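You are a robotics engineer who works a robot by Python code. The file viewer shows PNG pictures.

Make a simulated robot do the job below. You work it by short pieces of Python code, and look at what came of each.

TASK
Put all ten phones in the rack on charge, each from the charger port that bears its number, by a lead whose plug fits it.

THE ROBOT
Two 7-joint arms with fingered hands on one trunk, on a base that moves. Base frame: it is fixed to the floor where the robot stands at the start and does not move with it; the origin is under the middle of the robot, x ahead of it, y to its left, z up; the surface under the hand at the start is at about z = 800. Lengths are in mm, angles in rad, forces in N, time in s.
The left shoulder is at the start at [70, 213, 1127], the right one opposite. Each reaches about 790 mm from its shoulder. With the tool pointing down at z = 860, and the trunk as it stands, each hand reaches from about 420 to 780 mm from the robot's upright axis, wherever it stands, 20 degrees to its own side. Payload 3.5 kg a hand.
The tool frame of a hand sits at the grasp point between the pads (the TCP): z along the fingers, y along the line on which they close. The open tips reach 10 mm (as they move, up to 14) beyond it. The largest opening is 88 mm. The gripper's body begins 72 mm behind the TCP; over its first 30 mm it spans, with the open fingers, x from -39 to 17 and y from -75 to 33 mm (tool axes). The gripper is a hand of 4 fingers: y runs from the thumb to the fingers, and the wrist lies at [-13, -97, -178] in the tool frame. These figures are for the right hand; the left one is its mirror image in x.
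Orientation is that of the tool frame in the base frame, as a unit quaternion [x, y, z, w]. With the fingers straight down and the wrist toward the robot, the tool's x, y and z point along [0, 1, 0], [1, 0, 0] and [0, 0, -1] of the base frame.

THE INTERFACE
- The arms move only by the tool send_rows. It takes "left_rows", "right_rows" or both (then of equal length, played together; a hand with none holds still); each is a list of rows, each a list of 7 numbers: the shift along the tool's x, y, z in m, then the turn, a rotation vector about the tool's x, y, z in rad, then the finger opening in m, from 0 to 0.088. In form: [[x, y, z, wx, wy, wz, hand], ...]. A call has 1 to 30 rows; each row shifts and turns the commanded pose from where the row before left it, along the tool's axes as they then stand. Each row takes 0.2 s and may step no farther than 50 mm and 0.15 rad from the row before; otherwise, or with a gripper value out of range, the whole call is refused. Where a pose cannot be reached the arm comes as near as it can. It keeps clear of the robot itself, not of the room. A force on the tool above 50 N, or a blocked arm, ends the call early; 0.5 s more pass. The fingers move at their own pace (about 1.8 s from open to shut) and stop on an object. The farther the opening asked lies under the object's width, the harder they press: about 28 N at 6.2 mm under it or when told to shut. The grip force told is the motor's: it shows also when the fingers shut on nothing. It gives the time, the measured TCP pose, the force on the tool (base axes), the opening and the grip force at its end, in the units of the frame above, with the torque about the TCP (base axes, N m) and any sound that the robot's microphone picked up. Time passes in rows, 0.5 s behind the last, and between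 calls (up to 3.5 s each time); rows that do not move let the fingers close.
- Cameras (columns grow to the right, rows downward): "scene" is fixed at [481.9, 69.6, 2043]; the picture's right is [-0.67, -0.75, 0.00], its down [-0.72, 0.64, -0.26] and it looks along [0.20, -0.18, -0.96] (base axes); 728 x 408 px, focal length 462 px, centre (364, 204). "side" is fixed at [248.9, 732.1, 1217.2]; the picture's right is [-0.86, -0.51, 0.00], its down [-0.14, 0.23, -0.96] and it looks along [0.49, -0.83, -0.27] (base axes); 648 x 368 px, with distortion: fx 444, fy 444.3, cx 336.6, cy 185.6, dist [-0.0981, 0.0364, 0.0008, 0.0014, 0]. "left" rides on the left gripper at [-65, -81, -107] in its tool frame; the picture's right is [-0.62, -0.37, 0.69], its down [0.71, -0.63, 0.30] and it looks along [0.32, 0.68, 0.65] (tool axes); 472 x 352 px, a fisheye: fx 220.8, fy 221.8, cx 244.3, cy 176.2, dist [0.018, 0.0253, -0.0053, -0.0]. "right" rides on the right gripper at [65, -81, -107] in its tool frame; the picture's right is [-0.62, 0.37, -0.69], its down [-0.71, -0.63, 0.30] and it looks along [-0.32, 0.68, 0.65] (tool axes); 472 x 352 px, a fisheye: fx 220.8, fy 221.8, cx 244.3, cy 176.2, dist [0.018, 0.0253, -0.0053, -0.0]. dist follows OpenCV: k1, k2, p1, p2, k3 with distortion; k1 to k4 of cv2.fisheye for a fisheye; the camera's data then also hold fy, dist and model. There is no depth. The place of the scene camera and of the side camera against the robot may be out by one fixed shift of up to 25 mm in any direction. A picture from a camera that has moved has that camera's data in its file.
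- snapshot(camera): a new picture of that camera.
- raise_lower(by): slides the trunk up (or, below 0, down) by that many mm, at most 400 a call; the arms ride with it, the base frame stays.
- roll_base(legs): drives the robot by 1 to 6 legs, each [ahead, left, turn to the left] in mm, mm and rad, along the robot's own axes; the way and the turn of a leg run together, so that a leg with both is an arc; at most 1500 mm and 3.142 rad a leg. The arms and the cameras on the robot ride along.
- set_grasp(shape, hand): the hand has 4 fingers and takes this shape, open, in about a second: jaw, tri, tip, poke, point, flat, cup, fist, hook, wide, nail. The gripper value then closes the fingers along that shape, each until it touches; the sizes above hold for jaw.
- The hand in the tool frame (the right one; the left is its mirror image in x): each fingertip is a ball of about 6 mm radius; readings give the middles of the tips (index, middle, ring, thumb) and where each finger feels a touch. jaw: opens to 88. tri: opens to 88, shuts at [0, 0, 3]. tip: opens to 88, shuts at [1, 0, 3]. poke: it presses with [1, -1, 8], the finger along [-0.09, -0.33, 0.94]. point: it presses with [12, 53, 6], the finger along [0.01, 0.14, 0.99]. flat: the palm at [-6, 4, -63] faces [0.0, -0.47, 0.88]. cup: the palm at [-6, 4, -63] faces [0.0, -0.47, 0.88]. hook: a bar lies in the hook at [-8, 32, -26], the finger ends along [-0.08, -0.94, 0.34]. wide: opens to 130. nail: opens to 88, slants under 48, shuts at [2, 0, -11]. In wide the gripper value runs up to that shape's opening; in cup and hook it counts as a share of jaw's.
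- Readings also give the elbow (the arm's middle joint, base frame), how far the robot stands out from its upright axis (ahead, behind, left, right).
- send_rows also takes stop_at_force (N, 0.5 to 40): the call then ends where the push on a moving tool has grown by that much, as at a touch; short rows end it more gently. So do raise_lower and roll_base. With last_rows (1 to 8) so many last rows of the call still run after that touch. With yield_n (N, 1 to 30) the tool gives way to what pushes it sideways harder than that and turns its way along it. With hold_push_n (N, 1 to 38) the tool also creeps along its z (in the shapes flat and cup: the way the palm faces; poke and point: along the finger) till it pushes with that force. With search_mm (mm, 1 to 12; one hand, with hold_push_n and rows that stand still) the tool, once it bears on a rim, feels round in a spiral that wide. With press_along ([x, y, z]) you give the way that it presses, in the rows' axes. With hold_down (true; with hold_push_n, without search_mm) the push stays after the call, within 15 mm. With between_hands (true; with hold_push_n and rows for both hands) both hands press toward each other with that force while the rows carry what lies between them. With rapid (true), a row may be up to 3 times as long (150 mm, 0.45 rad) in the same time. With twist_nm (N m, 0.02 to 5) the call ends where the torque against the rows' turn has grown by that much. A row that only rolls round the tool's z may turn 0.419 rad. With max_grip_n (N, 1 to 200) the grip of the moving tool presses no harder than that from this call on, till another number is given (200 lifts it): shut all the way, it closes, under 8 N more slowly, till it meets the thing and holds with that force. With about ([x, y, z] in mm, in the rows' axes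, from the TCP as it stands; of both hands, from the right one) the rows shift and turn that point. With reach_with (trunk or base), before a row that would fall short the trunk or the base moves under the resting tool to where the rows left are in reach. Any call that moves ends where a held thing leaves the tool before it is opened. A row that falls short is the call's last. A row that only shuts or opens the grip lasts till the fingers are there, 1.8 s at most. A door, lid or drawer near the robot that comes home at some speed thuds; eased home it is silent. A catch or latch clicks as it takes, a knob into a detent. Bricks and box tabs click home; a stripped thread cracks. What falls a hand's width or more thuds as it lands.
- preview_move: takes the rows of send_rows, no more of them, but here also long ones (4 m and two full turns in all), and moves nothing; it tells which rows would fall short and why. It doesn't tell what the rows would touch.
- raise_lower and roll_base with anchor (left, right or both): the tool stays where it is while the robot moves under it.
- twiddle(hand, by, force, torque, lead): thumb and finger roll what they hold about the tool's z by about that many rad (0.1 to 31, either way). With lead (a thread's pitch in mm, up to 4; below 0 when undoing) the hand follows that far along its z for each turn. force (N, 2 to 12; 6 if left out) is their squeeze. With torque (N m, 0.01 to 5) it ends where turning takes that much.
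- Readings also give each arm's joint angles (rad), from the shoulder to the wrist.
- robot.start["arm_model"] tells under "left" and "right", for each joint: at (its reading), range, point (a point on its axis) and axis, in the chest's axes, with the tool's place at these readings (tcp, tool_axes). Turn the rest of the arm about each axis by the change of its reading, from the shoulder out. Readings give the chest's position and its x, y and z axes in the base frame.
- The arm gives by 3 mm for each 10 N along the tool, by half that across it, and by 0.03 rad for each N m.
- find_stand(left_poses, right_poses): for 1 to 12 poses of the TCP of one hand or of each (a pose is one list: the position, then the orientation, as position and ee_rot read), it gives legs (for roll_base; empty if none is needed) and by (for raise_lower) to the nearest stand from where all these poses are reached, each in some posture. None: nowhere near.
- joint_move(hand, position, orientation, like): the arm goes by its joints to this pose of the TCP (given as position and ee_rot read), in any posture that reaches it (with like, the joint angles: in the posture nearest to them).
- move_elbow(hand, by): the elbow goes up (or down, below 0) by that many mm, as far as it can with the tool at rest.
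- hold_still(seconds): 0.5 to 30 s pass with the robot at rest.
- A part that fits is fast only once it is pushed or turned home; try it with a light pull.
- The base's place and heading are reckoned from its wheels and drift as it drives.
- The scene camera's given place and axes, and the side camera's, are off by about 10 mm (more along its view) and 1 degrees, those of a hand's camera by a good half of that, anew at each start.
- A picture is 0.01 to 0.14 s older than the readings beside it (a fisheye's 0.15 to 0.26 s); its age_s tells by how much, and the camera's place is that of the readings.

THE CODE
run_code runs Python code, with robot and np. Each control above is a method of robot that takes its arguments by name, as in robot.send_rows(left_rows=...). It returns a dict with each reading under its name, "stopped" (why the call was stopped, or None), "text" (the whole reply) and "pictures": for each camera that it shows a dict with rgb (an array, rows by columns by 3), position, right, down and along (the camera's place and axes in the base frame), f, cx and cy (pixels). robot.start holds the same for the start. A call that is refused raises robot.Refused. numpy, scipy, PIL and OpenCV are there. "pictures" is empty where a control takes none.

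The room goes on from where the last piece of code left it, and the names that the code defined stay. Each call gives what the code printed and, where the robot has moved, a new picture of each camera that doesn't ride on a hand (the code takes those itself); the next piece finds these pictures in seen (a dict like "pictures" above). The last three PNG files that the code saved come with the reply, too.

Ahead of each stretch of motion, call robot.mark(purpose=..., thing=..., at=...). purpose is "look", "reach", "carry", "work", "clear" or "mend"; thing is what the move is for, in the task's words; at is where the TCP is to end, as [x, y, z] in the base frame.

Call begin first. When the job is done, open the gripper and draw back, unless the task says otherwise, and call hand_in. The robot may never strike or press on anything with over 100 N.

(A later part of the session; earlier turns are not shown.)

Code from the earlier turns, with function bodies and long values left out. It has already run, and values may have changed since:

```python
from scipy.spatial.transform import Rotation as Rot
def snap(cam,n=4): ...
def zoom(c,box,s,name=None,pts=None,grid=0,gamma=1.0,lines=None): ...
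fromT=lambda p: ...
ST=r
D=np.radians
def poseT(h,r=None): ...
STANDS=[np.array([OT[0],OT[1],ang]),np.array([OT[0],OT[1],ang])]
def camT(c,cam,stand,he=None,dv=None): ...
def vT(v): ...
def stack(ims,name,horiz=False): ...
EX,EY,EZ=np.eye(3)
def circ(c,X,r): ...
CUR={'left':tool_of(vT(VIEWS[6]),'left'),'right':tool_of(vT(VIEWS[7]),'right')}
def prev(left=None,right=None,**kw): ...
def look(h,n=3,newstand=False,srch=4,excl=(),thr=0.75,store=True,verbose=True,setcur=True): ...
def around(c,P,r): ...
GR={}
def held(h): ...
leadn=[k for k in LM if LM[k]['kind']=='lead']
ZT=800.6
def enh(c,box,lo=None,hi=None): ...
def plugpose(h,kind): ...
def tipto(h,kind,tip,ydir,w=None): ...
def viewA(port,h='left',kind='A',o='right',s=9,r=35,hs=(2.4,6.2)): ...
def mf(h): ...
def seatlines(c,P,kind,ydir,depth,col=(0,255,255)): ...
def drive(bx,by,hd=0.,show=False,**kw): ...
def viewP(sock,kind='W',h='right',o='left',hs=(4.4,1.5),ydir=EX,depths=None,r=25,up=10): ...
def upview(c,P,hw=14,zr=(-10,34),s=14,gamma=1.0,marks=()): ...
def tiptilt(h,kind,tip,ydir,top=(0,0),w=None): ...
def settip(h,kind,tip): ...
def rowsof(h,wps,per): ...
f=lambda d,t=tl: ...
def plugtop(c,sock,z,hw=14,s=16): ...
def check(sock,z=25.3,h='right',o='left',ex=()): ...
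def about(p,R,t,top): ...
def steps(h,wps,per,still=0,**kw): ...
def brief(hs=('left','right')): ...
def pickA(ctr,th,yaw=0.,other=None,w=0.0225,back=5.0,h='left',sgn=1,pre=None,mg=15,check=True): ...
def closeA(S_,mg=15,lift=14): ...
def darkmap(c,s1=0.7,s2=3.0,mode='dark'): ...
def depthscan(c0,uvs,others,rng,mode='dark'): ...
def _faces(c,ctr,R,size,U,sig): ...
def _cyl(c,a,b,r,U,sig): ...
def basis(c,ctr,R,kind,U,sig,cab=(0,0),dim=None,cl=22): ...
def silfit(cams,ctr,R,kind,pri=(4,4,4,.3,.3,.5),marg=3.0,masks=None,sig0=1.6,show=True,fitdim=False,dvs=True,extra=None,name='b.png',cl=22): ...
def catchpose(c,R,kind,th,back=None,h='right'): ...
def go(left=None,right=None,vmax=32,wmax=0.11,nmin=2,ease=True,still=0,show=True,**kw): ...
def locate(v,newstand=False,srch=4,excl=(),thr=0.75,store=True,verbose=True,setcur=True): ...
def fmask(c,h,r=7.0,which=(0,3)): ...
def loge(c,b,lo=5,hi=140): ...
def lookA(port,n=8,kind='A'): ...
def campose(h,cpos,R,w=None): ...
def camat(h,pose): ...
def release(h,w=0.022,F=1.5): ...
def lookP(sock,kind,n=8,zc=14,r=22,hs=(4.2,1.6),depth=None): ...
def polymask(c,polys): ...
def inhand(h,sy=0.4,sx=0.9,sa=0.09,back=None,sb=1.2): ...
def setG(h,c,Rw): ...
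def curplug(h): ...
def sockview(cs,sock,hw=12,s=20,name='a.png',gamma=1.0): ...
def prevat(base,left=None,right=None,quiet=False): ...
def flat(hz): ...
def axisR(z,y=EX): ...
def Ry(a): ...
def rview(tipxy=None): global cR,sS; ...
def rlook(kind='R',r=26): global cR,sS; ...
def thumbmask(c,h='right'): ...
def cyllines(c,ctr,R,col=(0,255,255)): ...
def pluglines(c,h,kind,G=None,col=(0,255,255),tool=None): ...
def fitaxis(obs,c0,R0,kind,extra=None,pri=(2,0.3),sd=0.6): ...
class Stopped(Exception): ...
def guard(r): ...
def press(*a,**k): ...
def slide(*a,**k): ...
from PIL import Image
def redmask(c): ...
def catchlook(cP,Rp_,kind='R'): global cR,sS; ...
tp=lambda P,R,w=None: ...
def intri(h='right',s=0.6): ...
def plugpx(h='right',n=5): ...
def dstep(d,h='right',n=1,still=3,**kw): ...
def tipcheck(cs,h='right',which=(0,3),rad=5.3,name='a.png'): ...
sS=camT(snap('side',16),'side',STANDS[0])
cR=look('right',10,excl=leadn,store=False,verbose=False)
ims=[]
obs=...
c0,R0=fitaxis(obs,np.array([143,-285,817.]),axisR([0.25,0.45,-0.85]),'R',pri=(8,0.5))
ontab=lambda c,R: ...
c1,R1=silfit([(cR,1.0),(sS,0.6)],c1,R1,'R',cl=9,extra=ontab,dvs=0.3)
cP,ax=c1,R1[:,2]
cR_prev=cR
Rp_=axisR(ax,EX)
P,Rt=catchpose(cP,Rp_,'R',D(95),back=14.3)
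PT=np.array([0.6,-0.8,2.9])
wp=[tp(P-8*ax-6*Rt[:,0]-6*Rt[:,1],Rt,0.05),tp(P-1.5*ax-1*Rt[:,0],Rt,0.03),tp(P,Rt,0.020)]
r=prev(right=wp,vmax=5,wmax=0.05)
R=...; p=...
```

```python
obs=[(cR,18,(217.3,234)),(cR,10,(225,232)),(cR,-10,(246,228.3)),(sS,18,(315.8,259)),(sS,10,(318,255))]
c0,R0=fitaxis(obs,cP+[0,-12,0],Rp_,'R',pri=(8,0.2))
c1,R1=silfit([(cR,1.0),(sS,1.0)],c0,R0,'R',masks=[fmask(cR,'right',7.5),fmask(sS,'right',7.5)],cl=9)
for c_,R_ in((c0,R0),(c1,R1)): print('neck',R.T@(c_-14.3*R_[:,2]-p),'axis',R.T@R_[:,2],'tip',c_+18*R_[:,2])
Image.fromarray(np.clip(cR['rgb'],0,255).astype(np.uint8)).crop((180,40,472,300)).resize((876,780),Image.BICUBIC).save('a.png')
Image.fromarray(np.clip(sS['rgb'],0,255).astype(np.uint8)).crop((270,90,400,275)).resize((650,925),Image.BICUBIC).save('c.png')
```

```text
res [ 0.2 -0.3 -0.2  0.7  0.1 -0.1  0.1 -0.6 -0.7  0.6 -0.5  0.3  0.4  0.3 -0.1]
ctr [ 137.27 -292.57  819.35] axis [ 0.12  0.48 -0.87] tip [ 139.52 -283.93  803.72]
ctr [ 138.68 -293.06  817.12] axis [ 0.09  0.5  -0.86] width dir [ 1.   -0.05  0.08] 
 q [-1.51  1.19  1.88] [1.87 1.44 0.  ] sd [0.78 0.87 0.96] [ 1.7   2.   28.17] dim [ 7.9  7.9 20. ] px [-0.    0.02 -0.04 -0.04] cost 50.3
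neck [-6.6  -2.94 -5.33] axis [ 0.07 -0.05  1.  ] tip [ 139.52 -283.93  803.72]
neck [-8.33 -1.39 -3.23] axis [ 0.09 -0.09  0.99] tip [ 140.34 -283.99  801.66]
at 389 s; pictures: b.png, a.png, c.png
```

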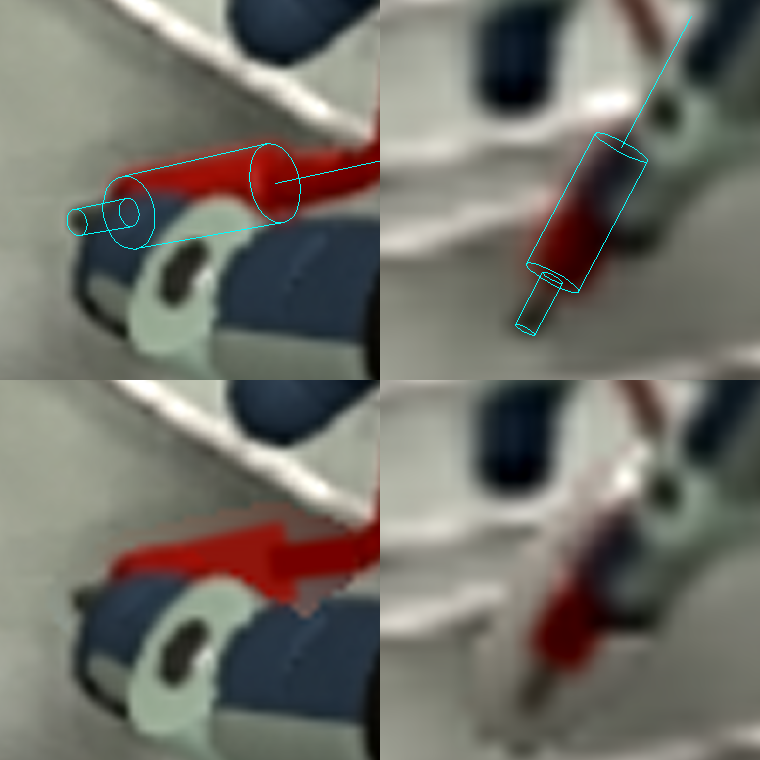

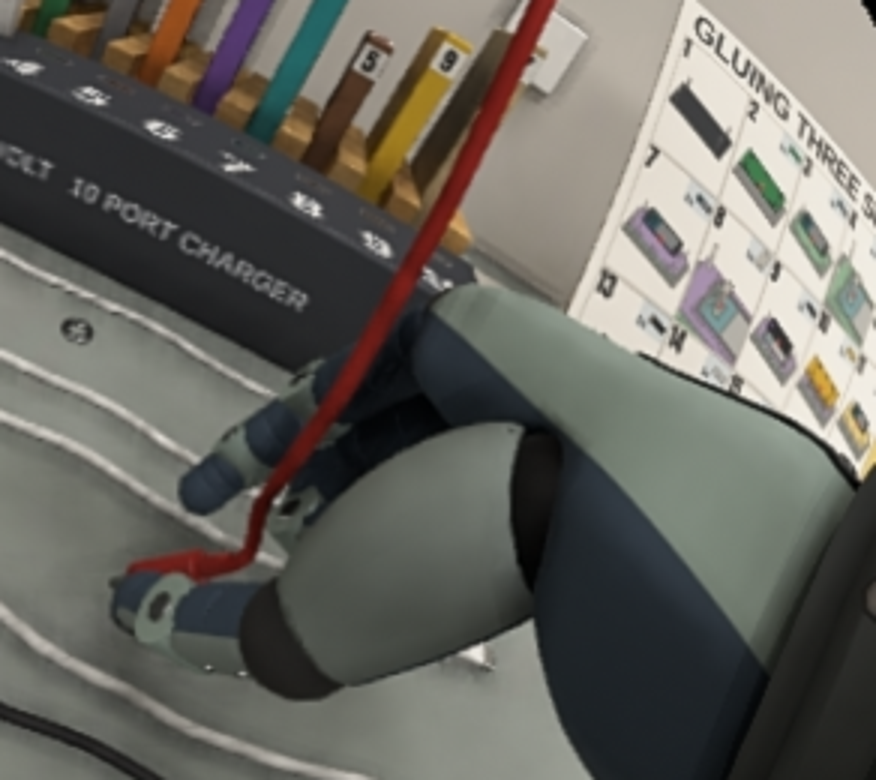

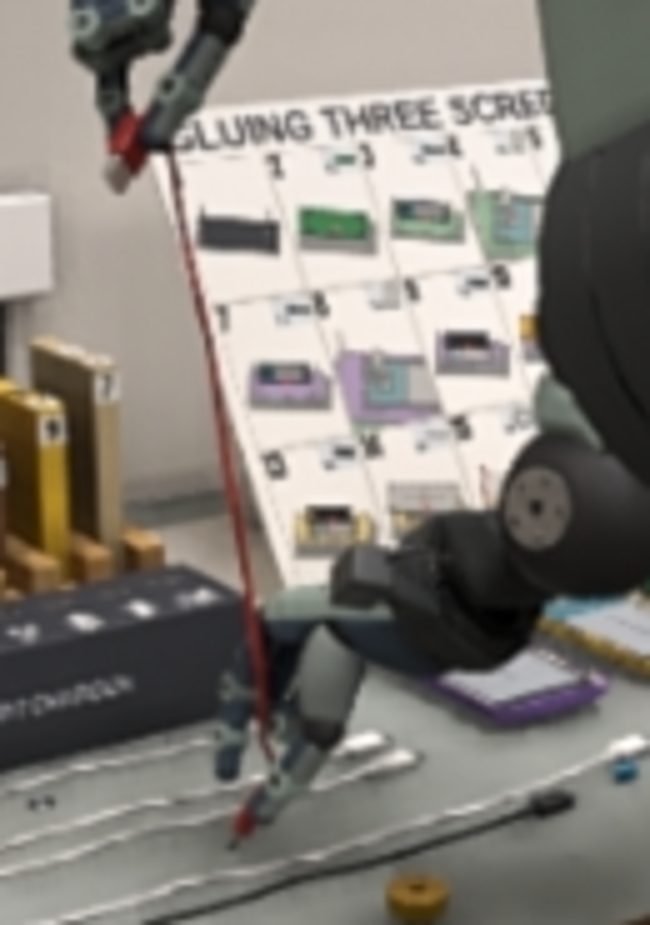

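```python
cP=0.3*c0+0.7*c1+[0,0,-0.7];ax=R1[:,2]
Rp_=axisR(ax,EX);P,Rt=catchpose(cP,Rp_,'R',D(95),back=14.3)
pl,Rl=CUR['left']
go(left=[(pl+[0,0,-3.0],Rl,None)],right=[tp(P,Rt,0.020)],vmax=4,wmax=0.05,still=5)
catchlook(cP,Rp_)
c1,R1=silfit([(cR,1.0),(sS,1.0)],cP,Rp_,'R',masks=[fmask(cR,'right',7.5),fmask(sS,'right',7.5)],cl=9,extra=ontab,dvs=0.3)
p,R=CUR['right']
for c_,R_ in((cP,Rp_),(c1,R1)): print('neck',R.T@(c_-14.3*R_[:,2]-p),'axis',R.T@R_[:,2],'tip',c_+18*R_[:,2])
```

```text
t 391.3 stopped: None []
  left T [ 129.6 -244.7 1107.6] F [-0.1 -0.1 -0.2] w 3.3 g 17.7 q [ 2.72 -0.14  0.66  1.68  1.24 -0.59  0.03]  [[0.0, 4.6, 2.2], -, -, [-0.7, -3.5, 1.7]]
  right T [ 135.4 -301.9  833.4] F [ 0.1 -0.1  0.1] w 21.6 g 0.1 q [1.7  0.06 1.09 1.79 0.78 0.77 0.2 ] 
[ 137.28 -300.63  829.12] [[0.2, 16.0, 3.1], [-7.5, -3.3, -39.0], [-20.7, -4.9, -46.6], [0.5, -16.3, 1.4]]
ctr [ 139.32 -286.4   815.14] axis [ 0.57  0.26 -0.78] width dir [ 0.82 -0.25  0.51] 
 q [4.63 0.6  5.06] [-29.53 -10.01   0.1 ] sd [0.78 1.16 0.69] [ 4.07  7.77 25.85] dim [ 7.9  7.9 20. ] px [ 0.02  0.03 -0.04 -0.07] cost 31.8
neck [ 0.56 -1.05  3.76] axis [ 0.08 -0.    1.  ] tip [ 139.92 -283.84  801.63]
neck [ 8.12 -7.51 10.24] axis [-0.09  0.49  0.87] tip [ 149.53 -281.64  801.1 ]
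at 391 s; pictures: scene, side, a.png, b.png
```

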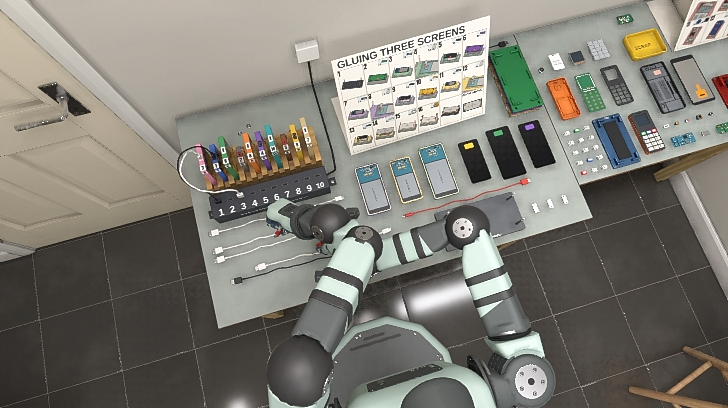

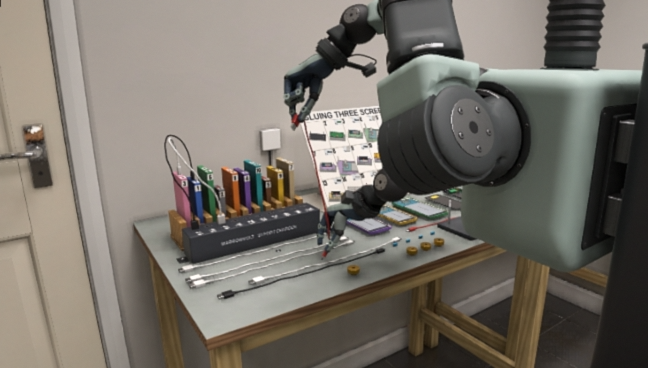

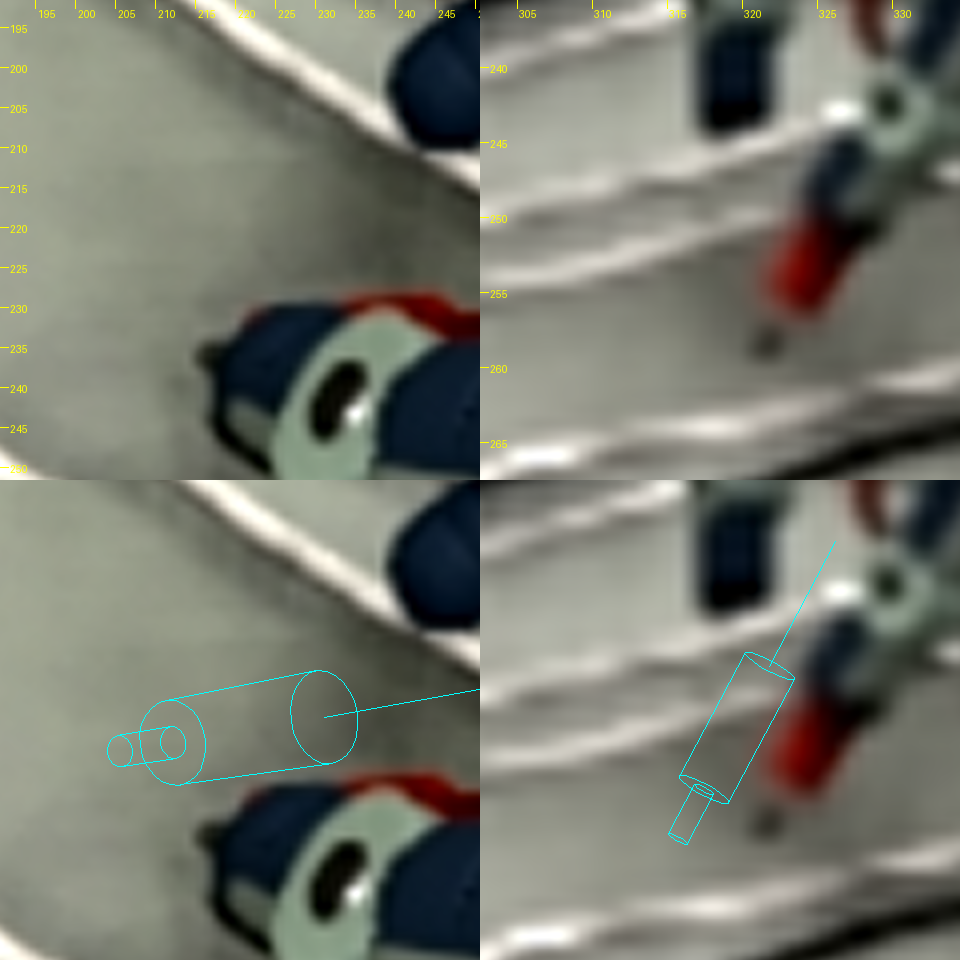

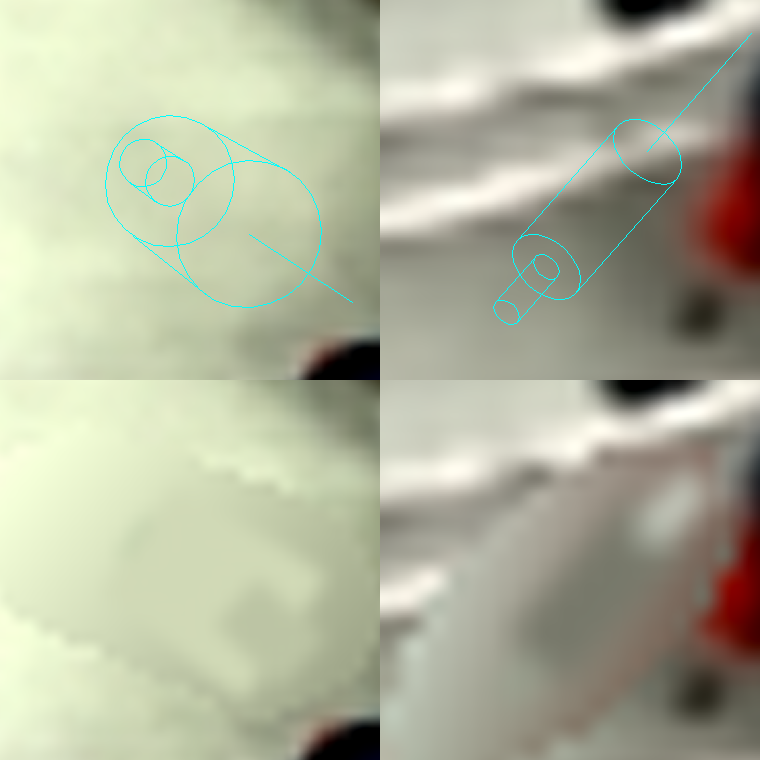

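```python
p,R=CUR['right'];P=p+R@PT;Rn=Rot.from_rotvec([-D(15),0,0]).as_matrix()@R;print(R[:,2],Rn[:,2])
go(right=[tp(P+[-1,0,2.0],Rn,0.020)],vmax=4,wmax=0.05,still=5)
cP=cP+[-1,-3,0]
catchlook(cP,Rp_)
```

```text
[ 0.1   0.43 -0.9 ] [ 0.1   0.18 -0.98]
t 393.7 stopped: None []
  right T [ 134.4 -301.9  836.4] F [ 0.   0.  -0.1] w 21.6 g 0.1 q [ 1.75 -0.14  1.13  1.64  1.11  0.62  0.29] 
[ 135.65 -300.5   830.09] [[0.2, 16.0, 3.1], [-7.5, -3.3, -39.0], [-20.7, -4.9, -46.6], [0.5, -16.3, 1.4]]
at 394 s; pictures: scene, side, a.png
```

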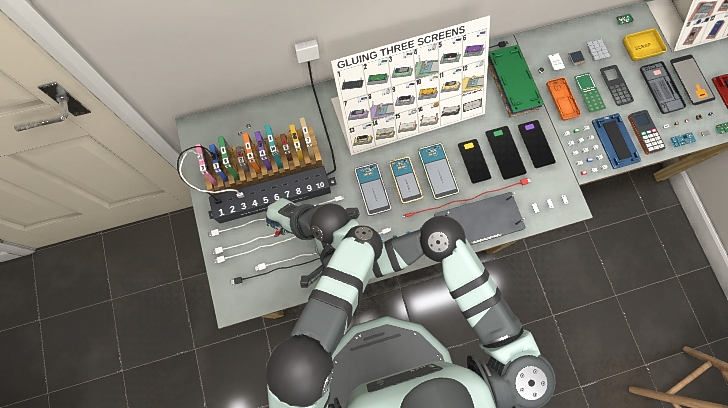

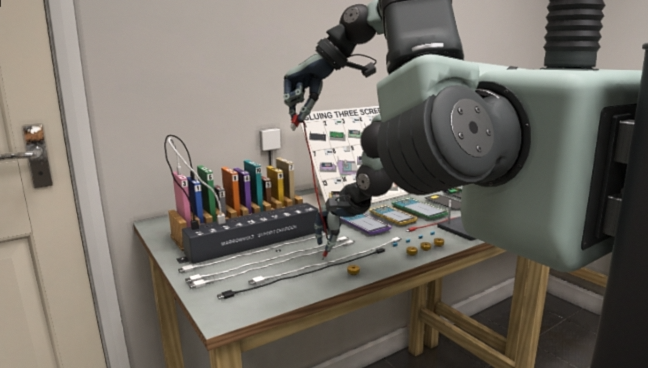

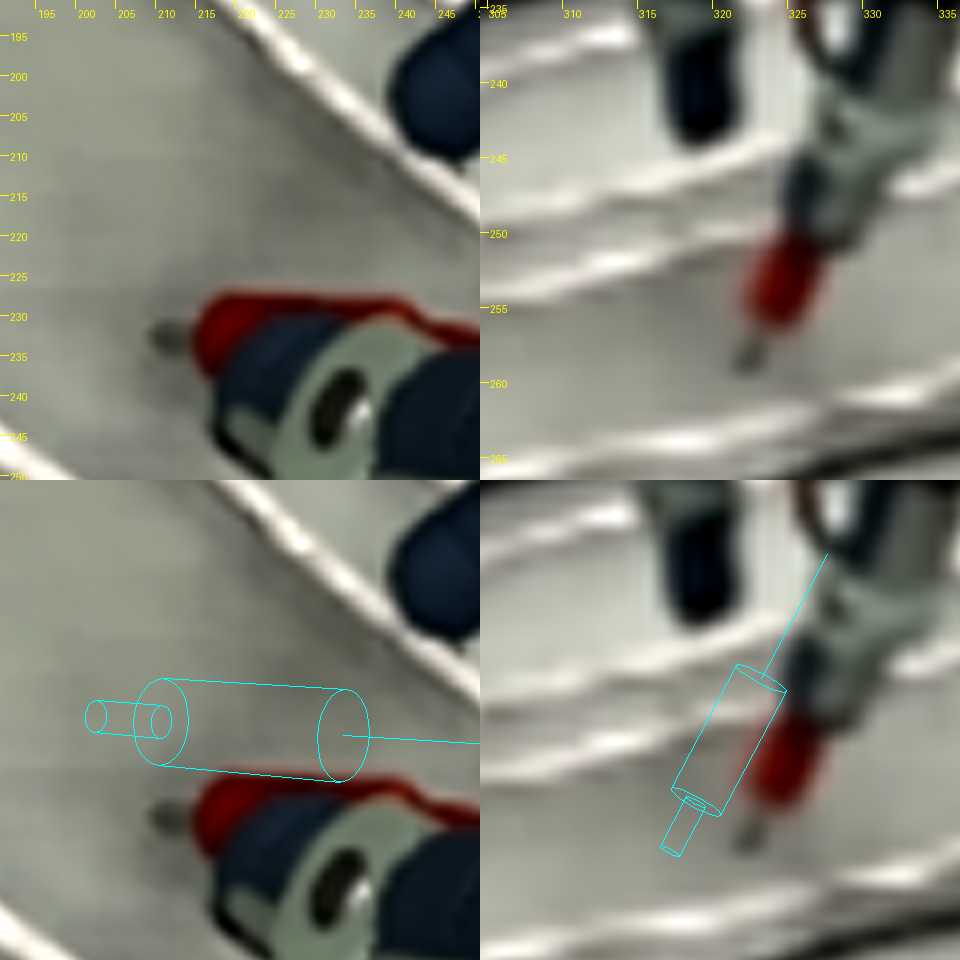

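```python
obs=[(cR,18,(210.5,232.8)),(cR,10,(217.5,233)),(cR,-10,(238.5,234)),(sS,18,(322.2,259)),(sS,10,(324.2,255.2))]
c0,R0=fitaxis(obs,cP+[-3,-10,0],Rp_,'R',pri=(8,0.15),extra=ontab)
c1,R1=silfit([(cR,1.0),(sS,1.0)],c0,R0,'R',masks=[fmask(cR,'right',7.5),fmask(sS,'right',7.5)],cl=9,pri=(3,3,3,.1,.1,.5))
p,R=CUR['right']
for c_,R_ in((c0,R0),(c1,R1)): print('neck',R.T@(c_-14.3*R_[:,2]-p),'axis',R.T@R_[:,2],'tip',c_+18*R_[:,2])
Image.fromarray(np.clip(cR['rgb'],0,255).astype(np.uint8)).crop((180,40,472,300)).resize((876,780),Image.BICUBIC).save('a.png')
Image.fromarray(np.clip(sS['rgb'],0,255).astype(np.uint8)).crop((270,90,400,275)).resize((650,925),Image.BICUBIC).save('c.png')
```

```text
res [-0.2 -0.2  0.4  0.2  0.1  0.   0.2  0.2 -0.7  1.1 -0.3  0.3  0.1 -0.4 -1.   0.2]
ctr [ 131.61 -303.43  817.7 ] axis [ 0.15  0.36 -0.92] tip [ 134.28 -296.89  801.15]
ctr [ 131.67 -303.51  817.9 ] axis [ 0.13  0.37 -0.92] width dir [ 0.99 -0.07  0.11] 
 q [-0.    0.09 -0.2 ] [1.04 0.52 0.  ] sd [0.75 0.66 0.91] [ 1.06  1.18 28.54] dim [ 7.9  7.9 20. ] px [ 0.    0.01 -0.04 -0.02] cost 27.0
neck [-7.9  -6.55  0.99] axis [0.19 0.05 0.98] tip [ 134.28 -296.89  801.15]
neck [-8.08 -6.22  0.8 ] axis [0.2  0.04 0.98] tip [ 134.02 -296.8   801.36]
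at 394 s; pictures: b.png, a.png, c.png
```

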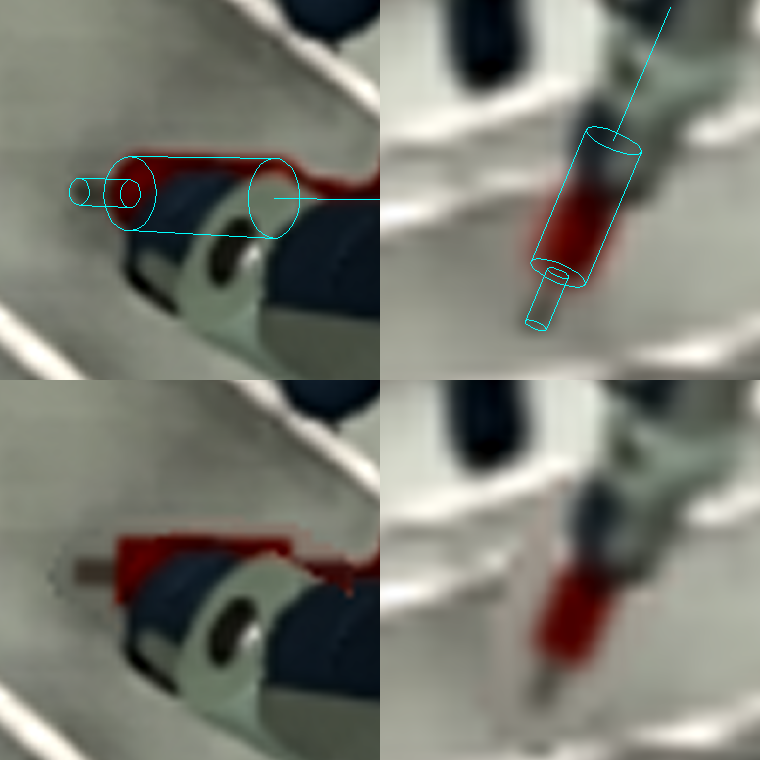

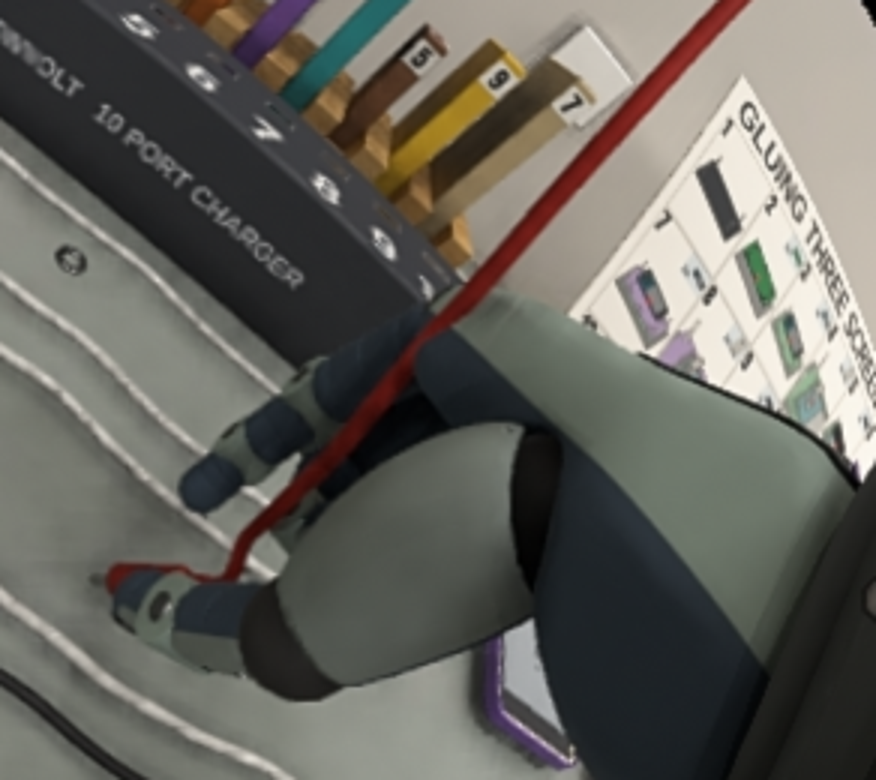

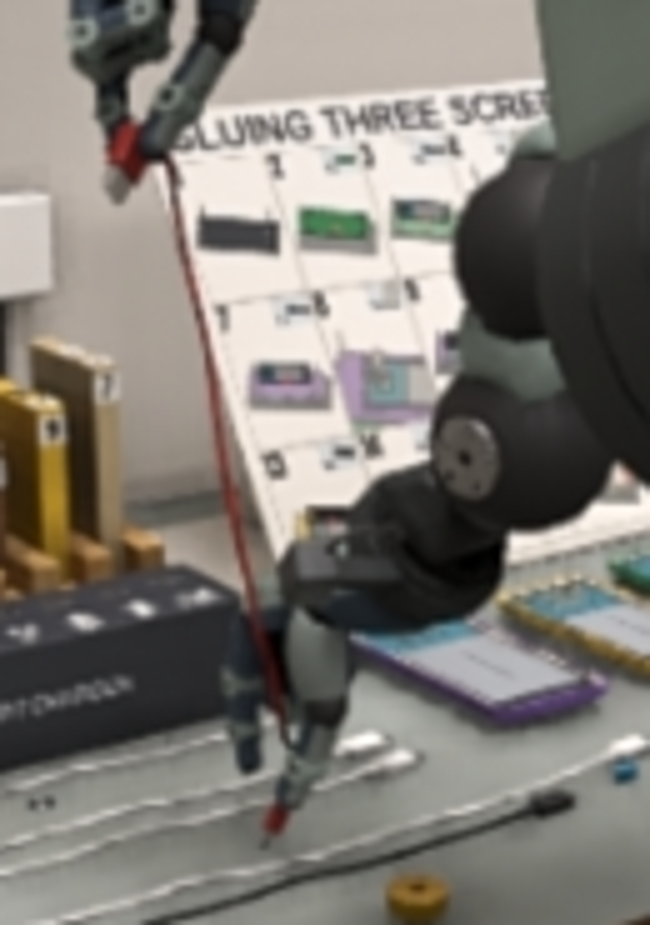

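```python
ax=np.array([0.13,0.44,-0.89]);ax/=np.linalg.norm(ax);cP=np.array([134.1,-296.9,801.2])-18*ax
Rp_=axisR(ax,EX);P,Rt=catchpose(cP,Rp_,'R',D(101),back=14.3);print(P,Rt[:,2])
go(right=[tp(P,Rt,0.020)],vmax=4,wmax=0.05,still=5)
catchlook(cP,Rp_)
```

```text
[ 129.91 -311.09  829.91] [ 0.13  0.26 -0.96]
t 395.8 stopped: None []
  right T [ 129.4 -313.1  834.1] F [-0.2 -0.4  0.3] w 21.6 g 0.0 q [ 1.74 -0.07  1.12  1.75  1.08  0.72  0.37] 
[ 130.73 -311.89  829.15] [[0.2, 16.0, 3.1], [-7.5, -3.3, -39.0], [-20.7, -4.9, -46.6], [0.5, -16.3, 1.4]]
at 396 s; pictures: scene, side, a.png
```

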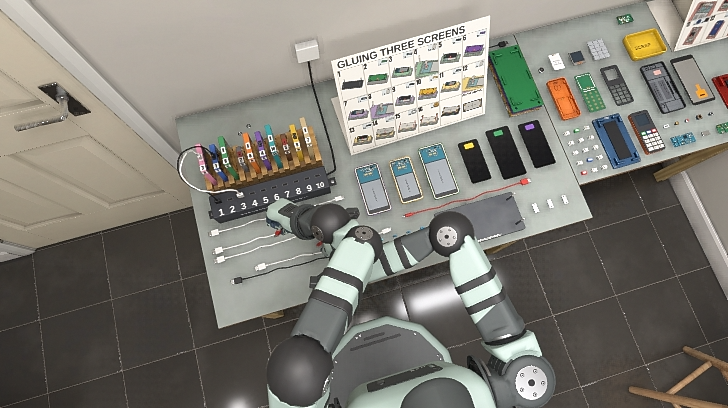

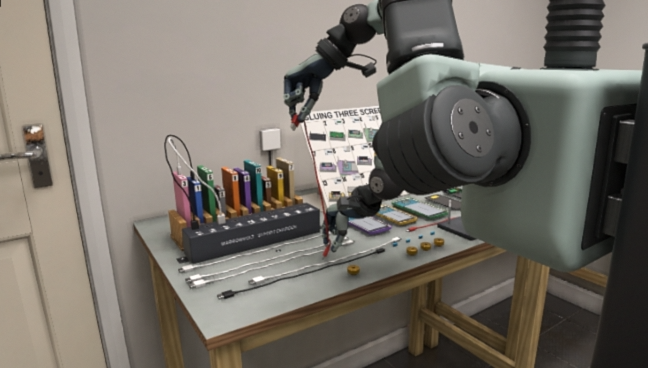

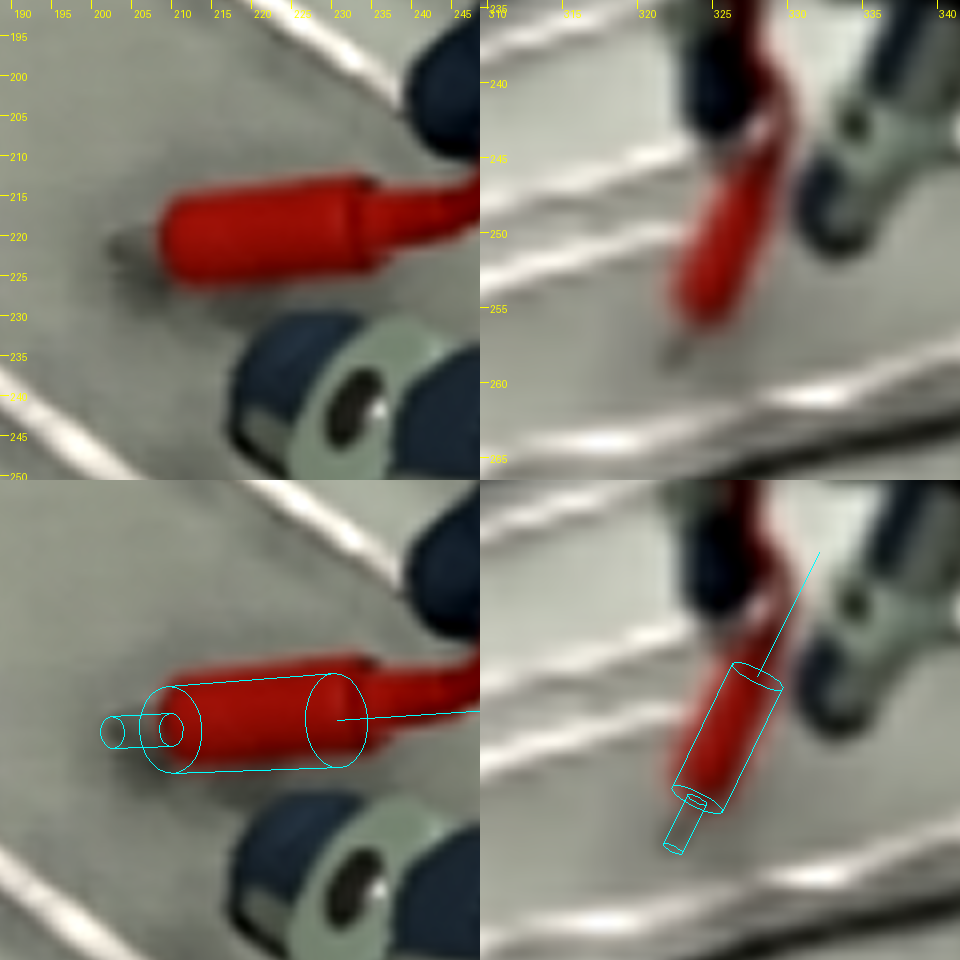

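```python
sS=camT(snap('side',20),'side',STANDS[0])
mk=[fmask(cR,'right',7),fmask(sS,'right',6.5)]
c1,R1=silfit([(cR,1.0),(sS,1.0)],cP+[1,0,0.5],Rp_,'R',masks=mk,cl=9,show=False)
c2,R2=silfit([(cR,1.0),(sS,0.6)],c1,R1,'R',masks=mk,cl=9,extra=ontab,dvs=0.4)
p,R=CUR['right']
for c_,R_ in((c1,R1),(c2,R2)): print('neck',R.T@(c_-14.3*R_[:,2]-p),'axis',R.T@R_[:,2],'tip',c_+18*R_[:,2])
tipcheck([(cR,14),(sS,7)],name='c.png',rad=5.6)
print('CUR-read',CUR['right'][0]-poseT('right')[0])
```

```text
ctr [ 131.56 -304.98  820.14] axis [ 0.05  0.46 -0.89] width dir [ 1.   -0.02  0.05] 
 q [ 0.93 -0.9  -2.4 ] [4.52 1.25 0.  ] sd [0.68 0.68 0.86] [ 1.46  1.74 28.41] dim [ 7.9  7.9 20. ] px [-0.01  0.02 -0.05 -0.05] cost 74.8
ctr [ 133.96 -305.76  816.96] axis [ 0.02  0.49 -0.87] width dir [ 1.   -0.01  0.02] 
 q [-2.17  2.27  2.58] [ 1.86  1.64 -0.  ] sd [0.4  0.49 0.33] [ 1.6   1.53 28.63] dim [ 7.9  7.9 20. ] px [-0.08  0.1  -0.04 -0.01] cost 69.8
neck [ 1.26 -0.2   0.4 ] axis [ 0.21 -0.08  0.97] tip [ 132.49 -296.66  804.2 ]
neck [-0.66  2.32  3.68] axis [ 0.24 -0.11  0.96] tip [ 134.3  -296.98  801.25]
CUR-read [ 1.59  0.22 -1.23]
at 396 s; pictures: b.png, c.png
```

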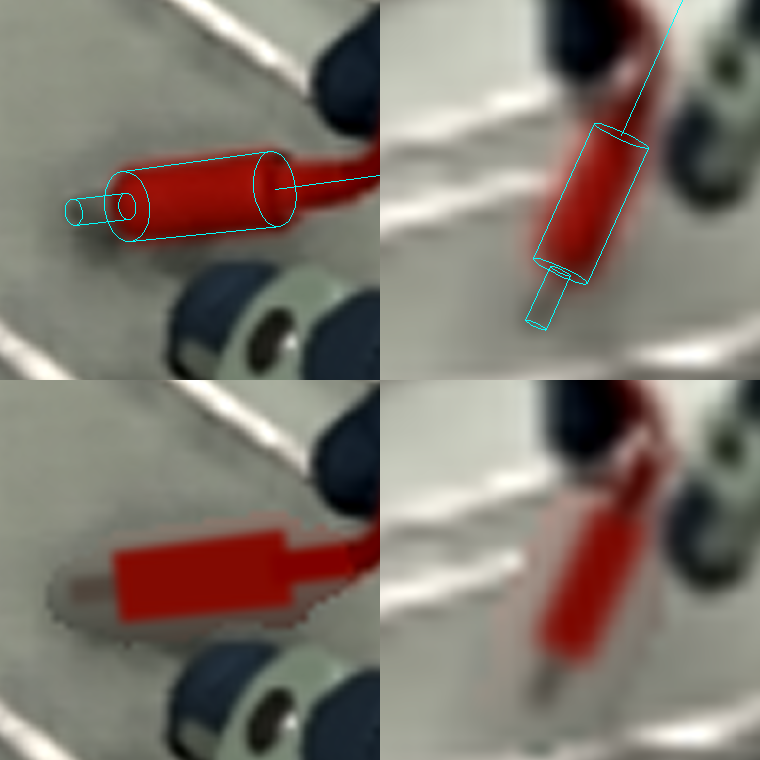

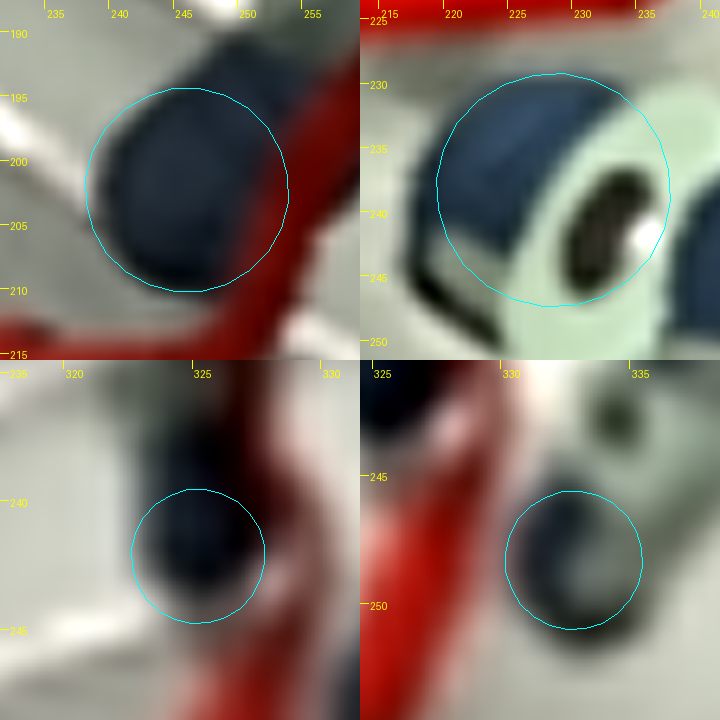

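```python
cP,Rp_=c2,R2;cR_prev=cR
p,R=CUR['right'];q=R.T@(cP-14.3*Rp_[:,2]-p);d=q+np.array([-0.3,0.4,0.5])-np.array([0.5,-0.6,2.5]);print(d)
Rn=R@Rot.from_rotvec([0.07,0,0]).as_matrix();print(Rn.T@Rp_[:,2])
Pn=p+R@(d+PT)
go(right=[tp(Pn,Rn,0.016),tp(Pn,Rn,0.005)],vmax=2,wmax=0.04,nmin=2,still=6)
catchlook(cP,Rp_)
mk=[fmask(cR,'right',6.5),fmask(sS,'right',6.5)]
c3,R3=silfit([(cR,1.0),(sS,0.6)],cP,Rp_,'R',masks=mk,cl=9,extra=ontab,dvs=0.4)
p,R=CUR['right']
for c_,R_ in((cP,Rp_),(c3,R3)): print('neck',R.T@(c_-14.3*R_[:,2]-p),'axis',R.T@R_[:,2],'tip',c_+18*R_[:,2])
print('CUR-read',CUR['right'][0]-poseT('right')[0],held('right'))
```

```text
[-1.46  3.32  1.68]
[ 0.24 -0.04  0.97]
t 397.9 stopped: None []
  right T [ 132.7 -313.6  832.9] F [ 0.1 -0.1  0.1] w 7.8 g 3.0 q [ 1.75 -0.03  1.12  1.73  1.01  0.63  0.27]  [[-0.7, 3.2, 2.6], -, -, [0.7, -1.8, 3.1]]
[ 133.75 -312.69  827.64] [[1.5, 7.2, 2.6], [-7.3, -2.8, -44.0], [-20.0, -5.7, -51.0], [-0.4, -6.8, 2.4]]
ctr [ 132.85 -305.7   817.27] axis [ 0.04  0.44 -0.9 ] width dir [ 1.   -0.02  0.03] 
 q [ 0.21 -1.11 -0.27] [-1.04 -2.96  0.  ] sd [0.46 0.51 0.3 ] [ 1.93  1.8  28.62] dim [ 7.9  7.9 20. ] px [-0.02  0.04 -0.08 -0.06] cost 34.0
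neck [ 0.43 -0.67  2.06] axis [ 0.24 -0.04  0.97] tip [ 134.3  -296.98  801.25]
neck [ 1.26 -2.04  1.54] axis [ 0.19 -0.02  0.98] tip [ 133.52 -297.75  801.14]
CUR-read [ 1.52 -0.14 -1.56] right_touch: [[-0.7, 3.2, 2.6], -, -, [0.7, -1.8, 3.1]]
at 398 s; pictures: scene, side, a.png, b.png
```

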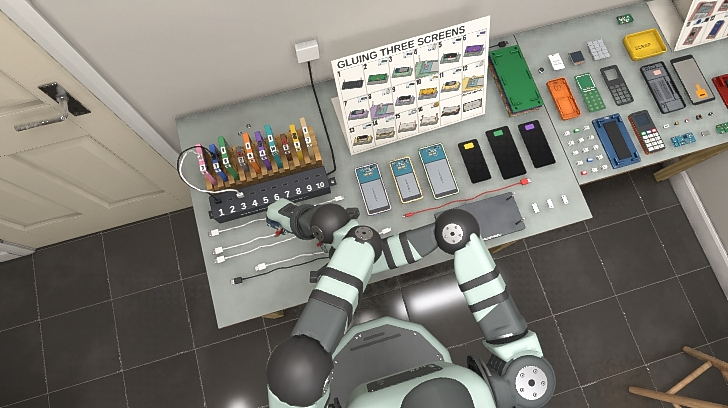

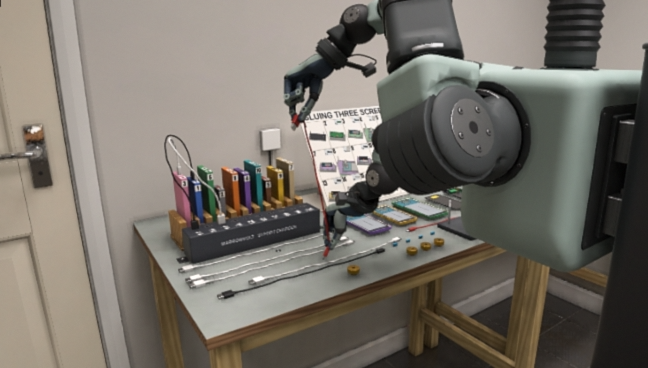

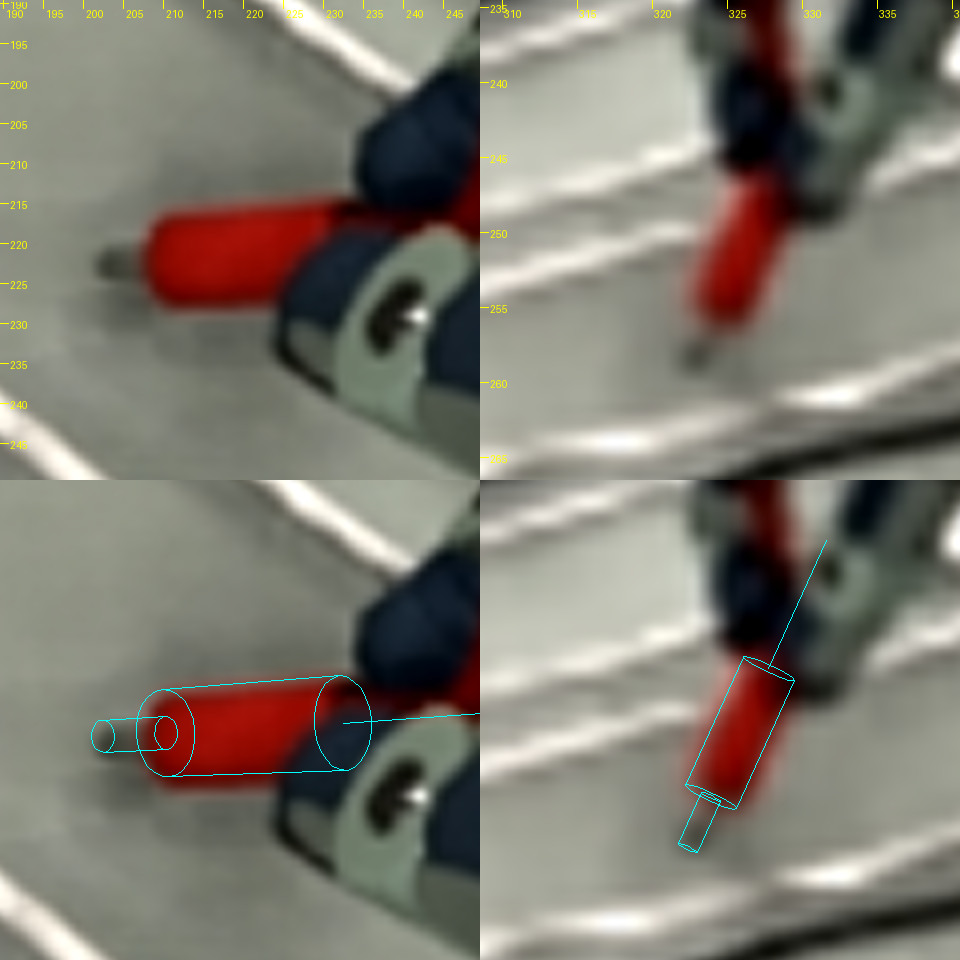

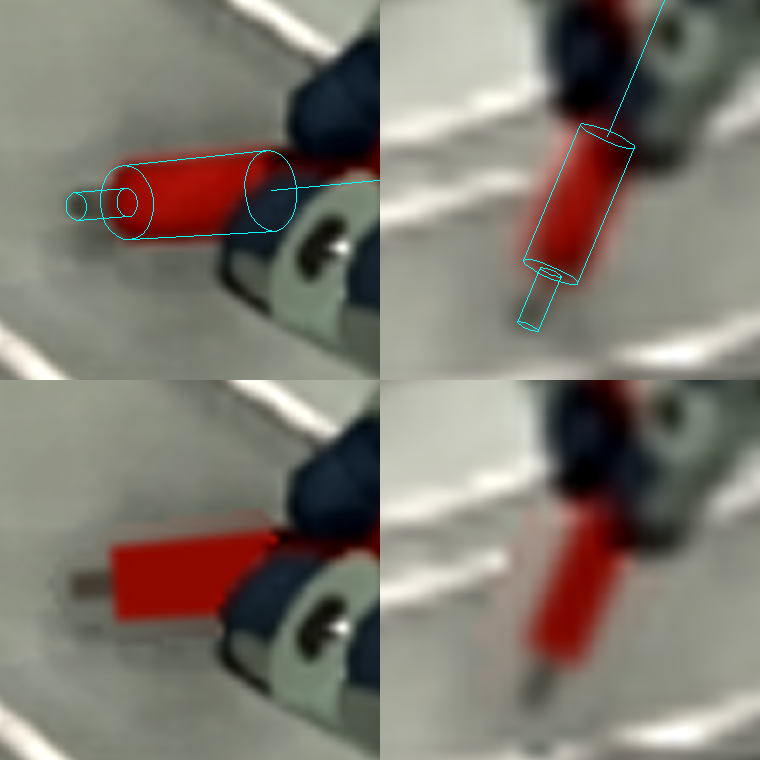

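```python
def inneck(h='right',sx=0.6,sy=0.5,back=None,sb=1.0):
    p,R=CUR[h];T=[np.array(t) for t in ST[h+'_touch'] if t is not None];tp_=np.array(ST[h+'_fingertips'])
    m=(tp_[0]+tp_[3])/2
    if len(T)==2: m=0.5*m+0.25*(T[0]+T[1])
    mid=p+R@m
    def ex(c,Rw):
        q=mid-c;s=q@Rw[:,2];e=R.T@(q-s*Rw[:,2])
        return [e[0]/sx,e[1]/sy]+([(s+back)/sb] if back else [])
    return ex
ex0=inneck()
c3,R3=silfit([(cR,1.0),(sS,0.6)],c3,R3,'R',masks=mk,cl=9,extra=lambda c,Rw:ex0(c,Rw)+[((c+Rw[:,2]*18)[2]-801.1)/1.0],dvs=0.4,show=False)
R3=axisR(R3[:,2],R[:,1]);setG('right',c3,R3);print(GR['right'])
t0,_=plugpose('right','R');print(t0)
tgt=tipto('right','R',[t0[0]+6,t0[1],ZT+3],EX)
robot.mark(purpose='mend',thing='red lead, round plug: try the grip',at=fromT(tgt[0]).tolist())
wp=[(p+[0,0,3],R,None),tgt]
r=prev(right=wp,vmax=7,wmax=0.07)
if 'every row' in r['text']:
    guard(go(right=wp,vmax=7,wmax=0.07,still=2));print(ST['right_fingertips'],held('right'))
    rlook('R')
```

```text
ctr [ 133.98 -306.26  816.54] axis [-0.02  0.49 -0.87] width dir [ 1.    0.01 -0.02] 
 q [-0.82  1.11  0.45] [ 3.47  3.2  -0.  ] sd [0.38 0.38 0.6 ] [ 1.62  1.64 28.58] dim [ 7.9  7.9 20. ] px [ 0.03 -0.21 -0.11 -0.05] cost 37.2
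(array([ 3.25, -1.26, 16.2 ]), array([[ 0.97,  0.02,  0.24],
       [ 0.  ,  1.  , -0.08],
       [-0.24,  0.08,  0.97]]))
[ 133.55 -297.42  800.87]
10 ['every row is in reach']
t 402.6 stopped: None []
  right T [ 136.9 -297.4  839.5] F [-0.  -0.3 -0.4] w 7.7 g 3.2 q [ 0.8  -0.22  2.16  1.4   0.73  1.84 -1.57]  [[0.0, 3.0, 2.6], -, -, [-0.1, -2.2, 2.7]]
[[1.5, 7.2, 2.6], [-7.3, -2.8, -44.0], [-20.0, -5.7, -51.0], [-0.4, -6.8, 2.4]] right_touch: [[0.0, 3.0, 2.6], -, -, [-0.1, -2.2, 2.7]]
pinch [ 138.82 -298.17  834.62] tip [ 139.35 -297.95  803.8 ] axis [ 0.  0. -1.]
at 403 s; pictures: scene, side, a.png
```

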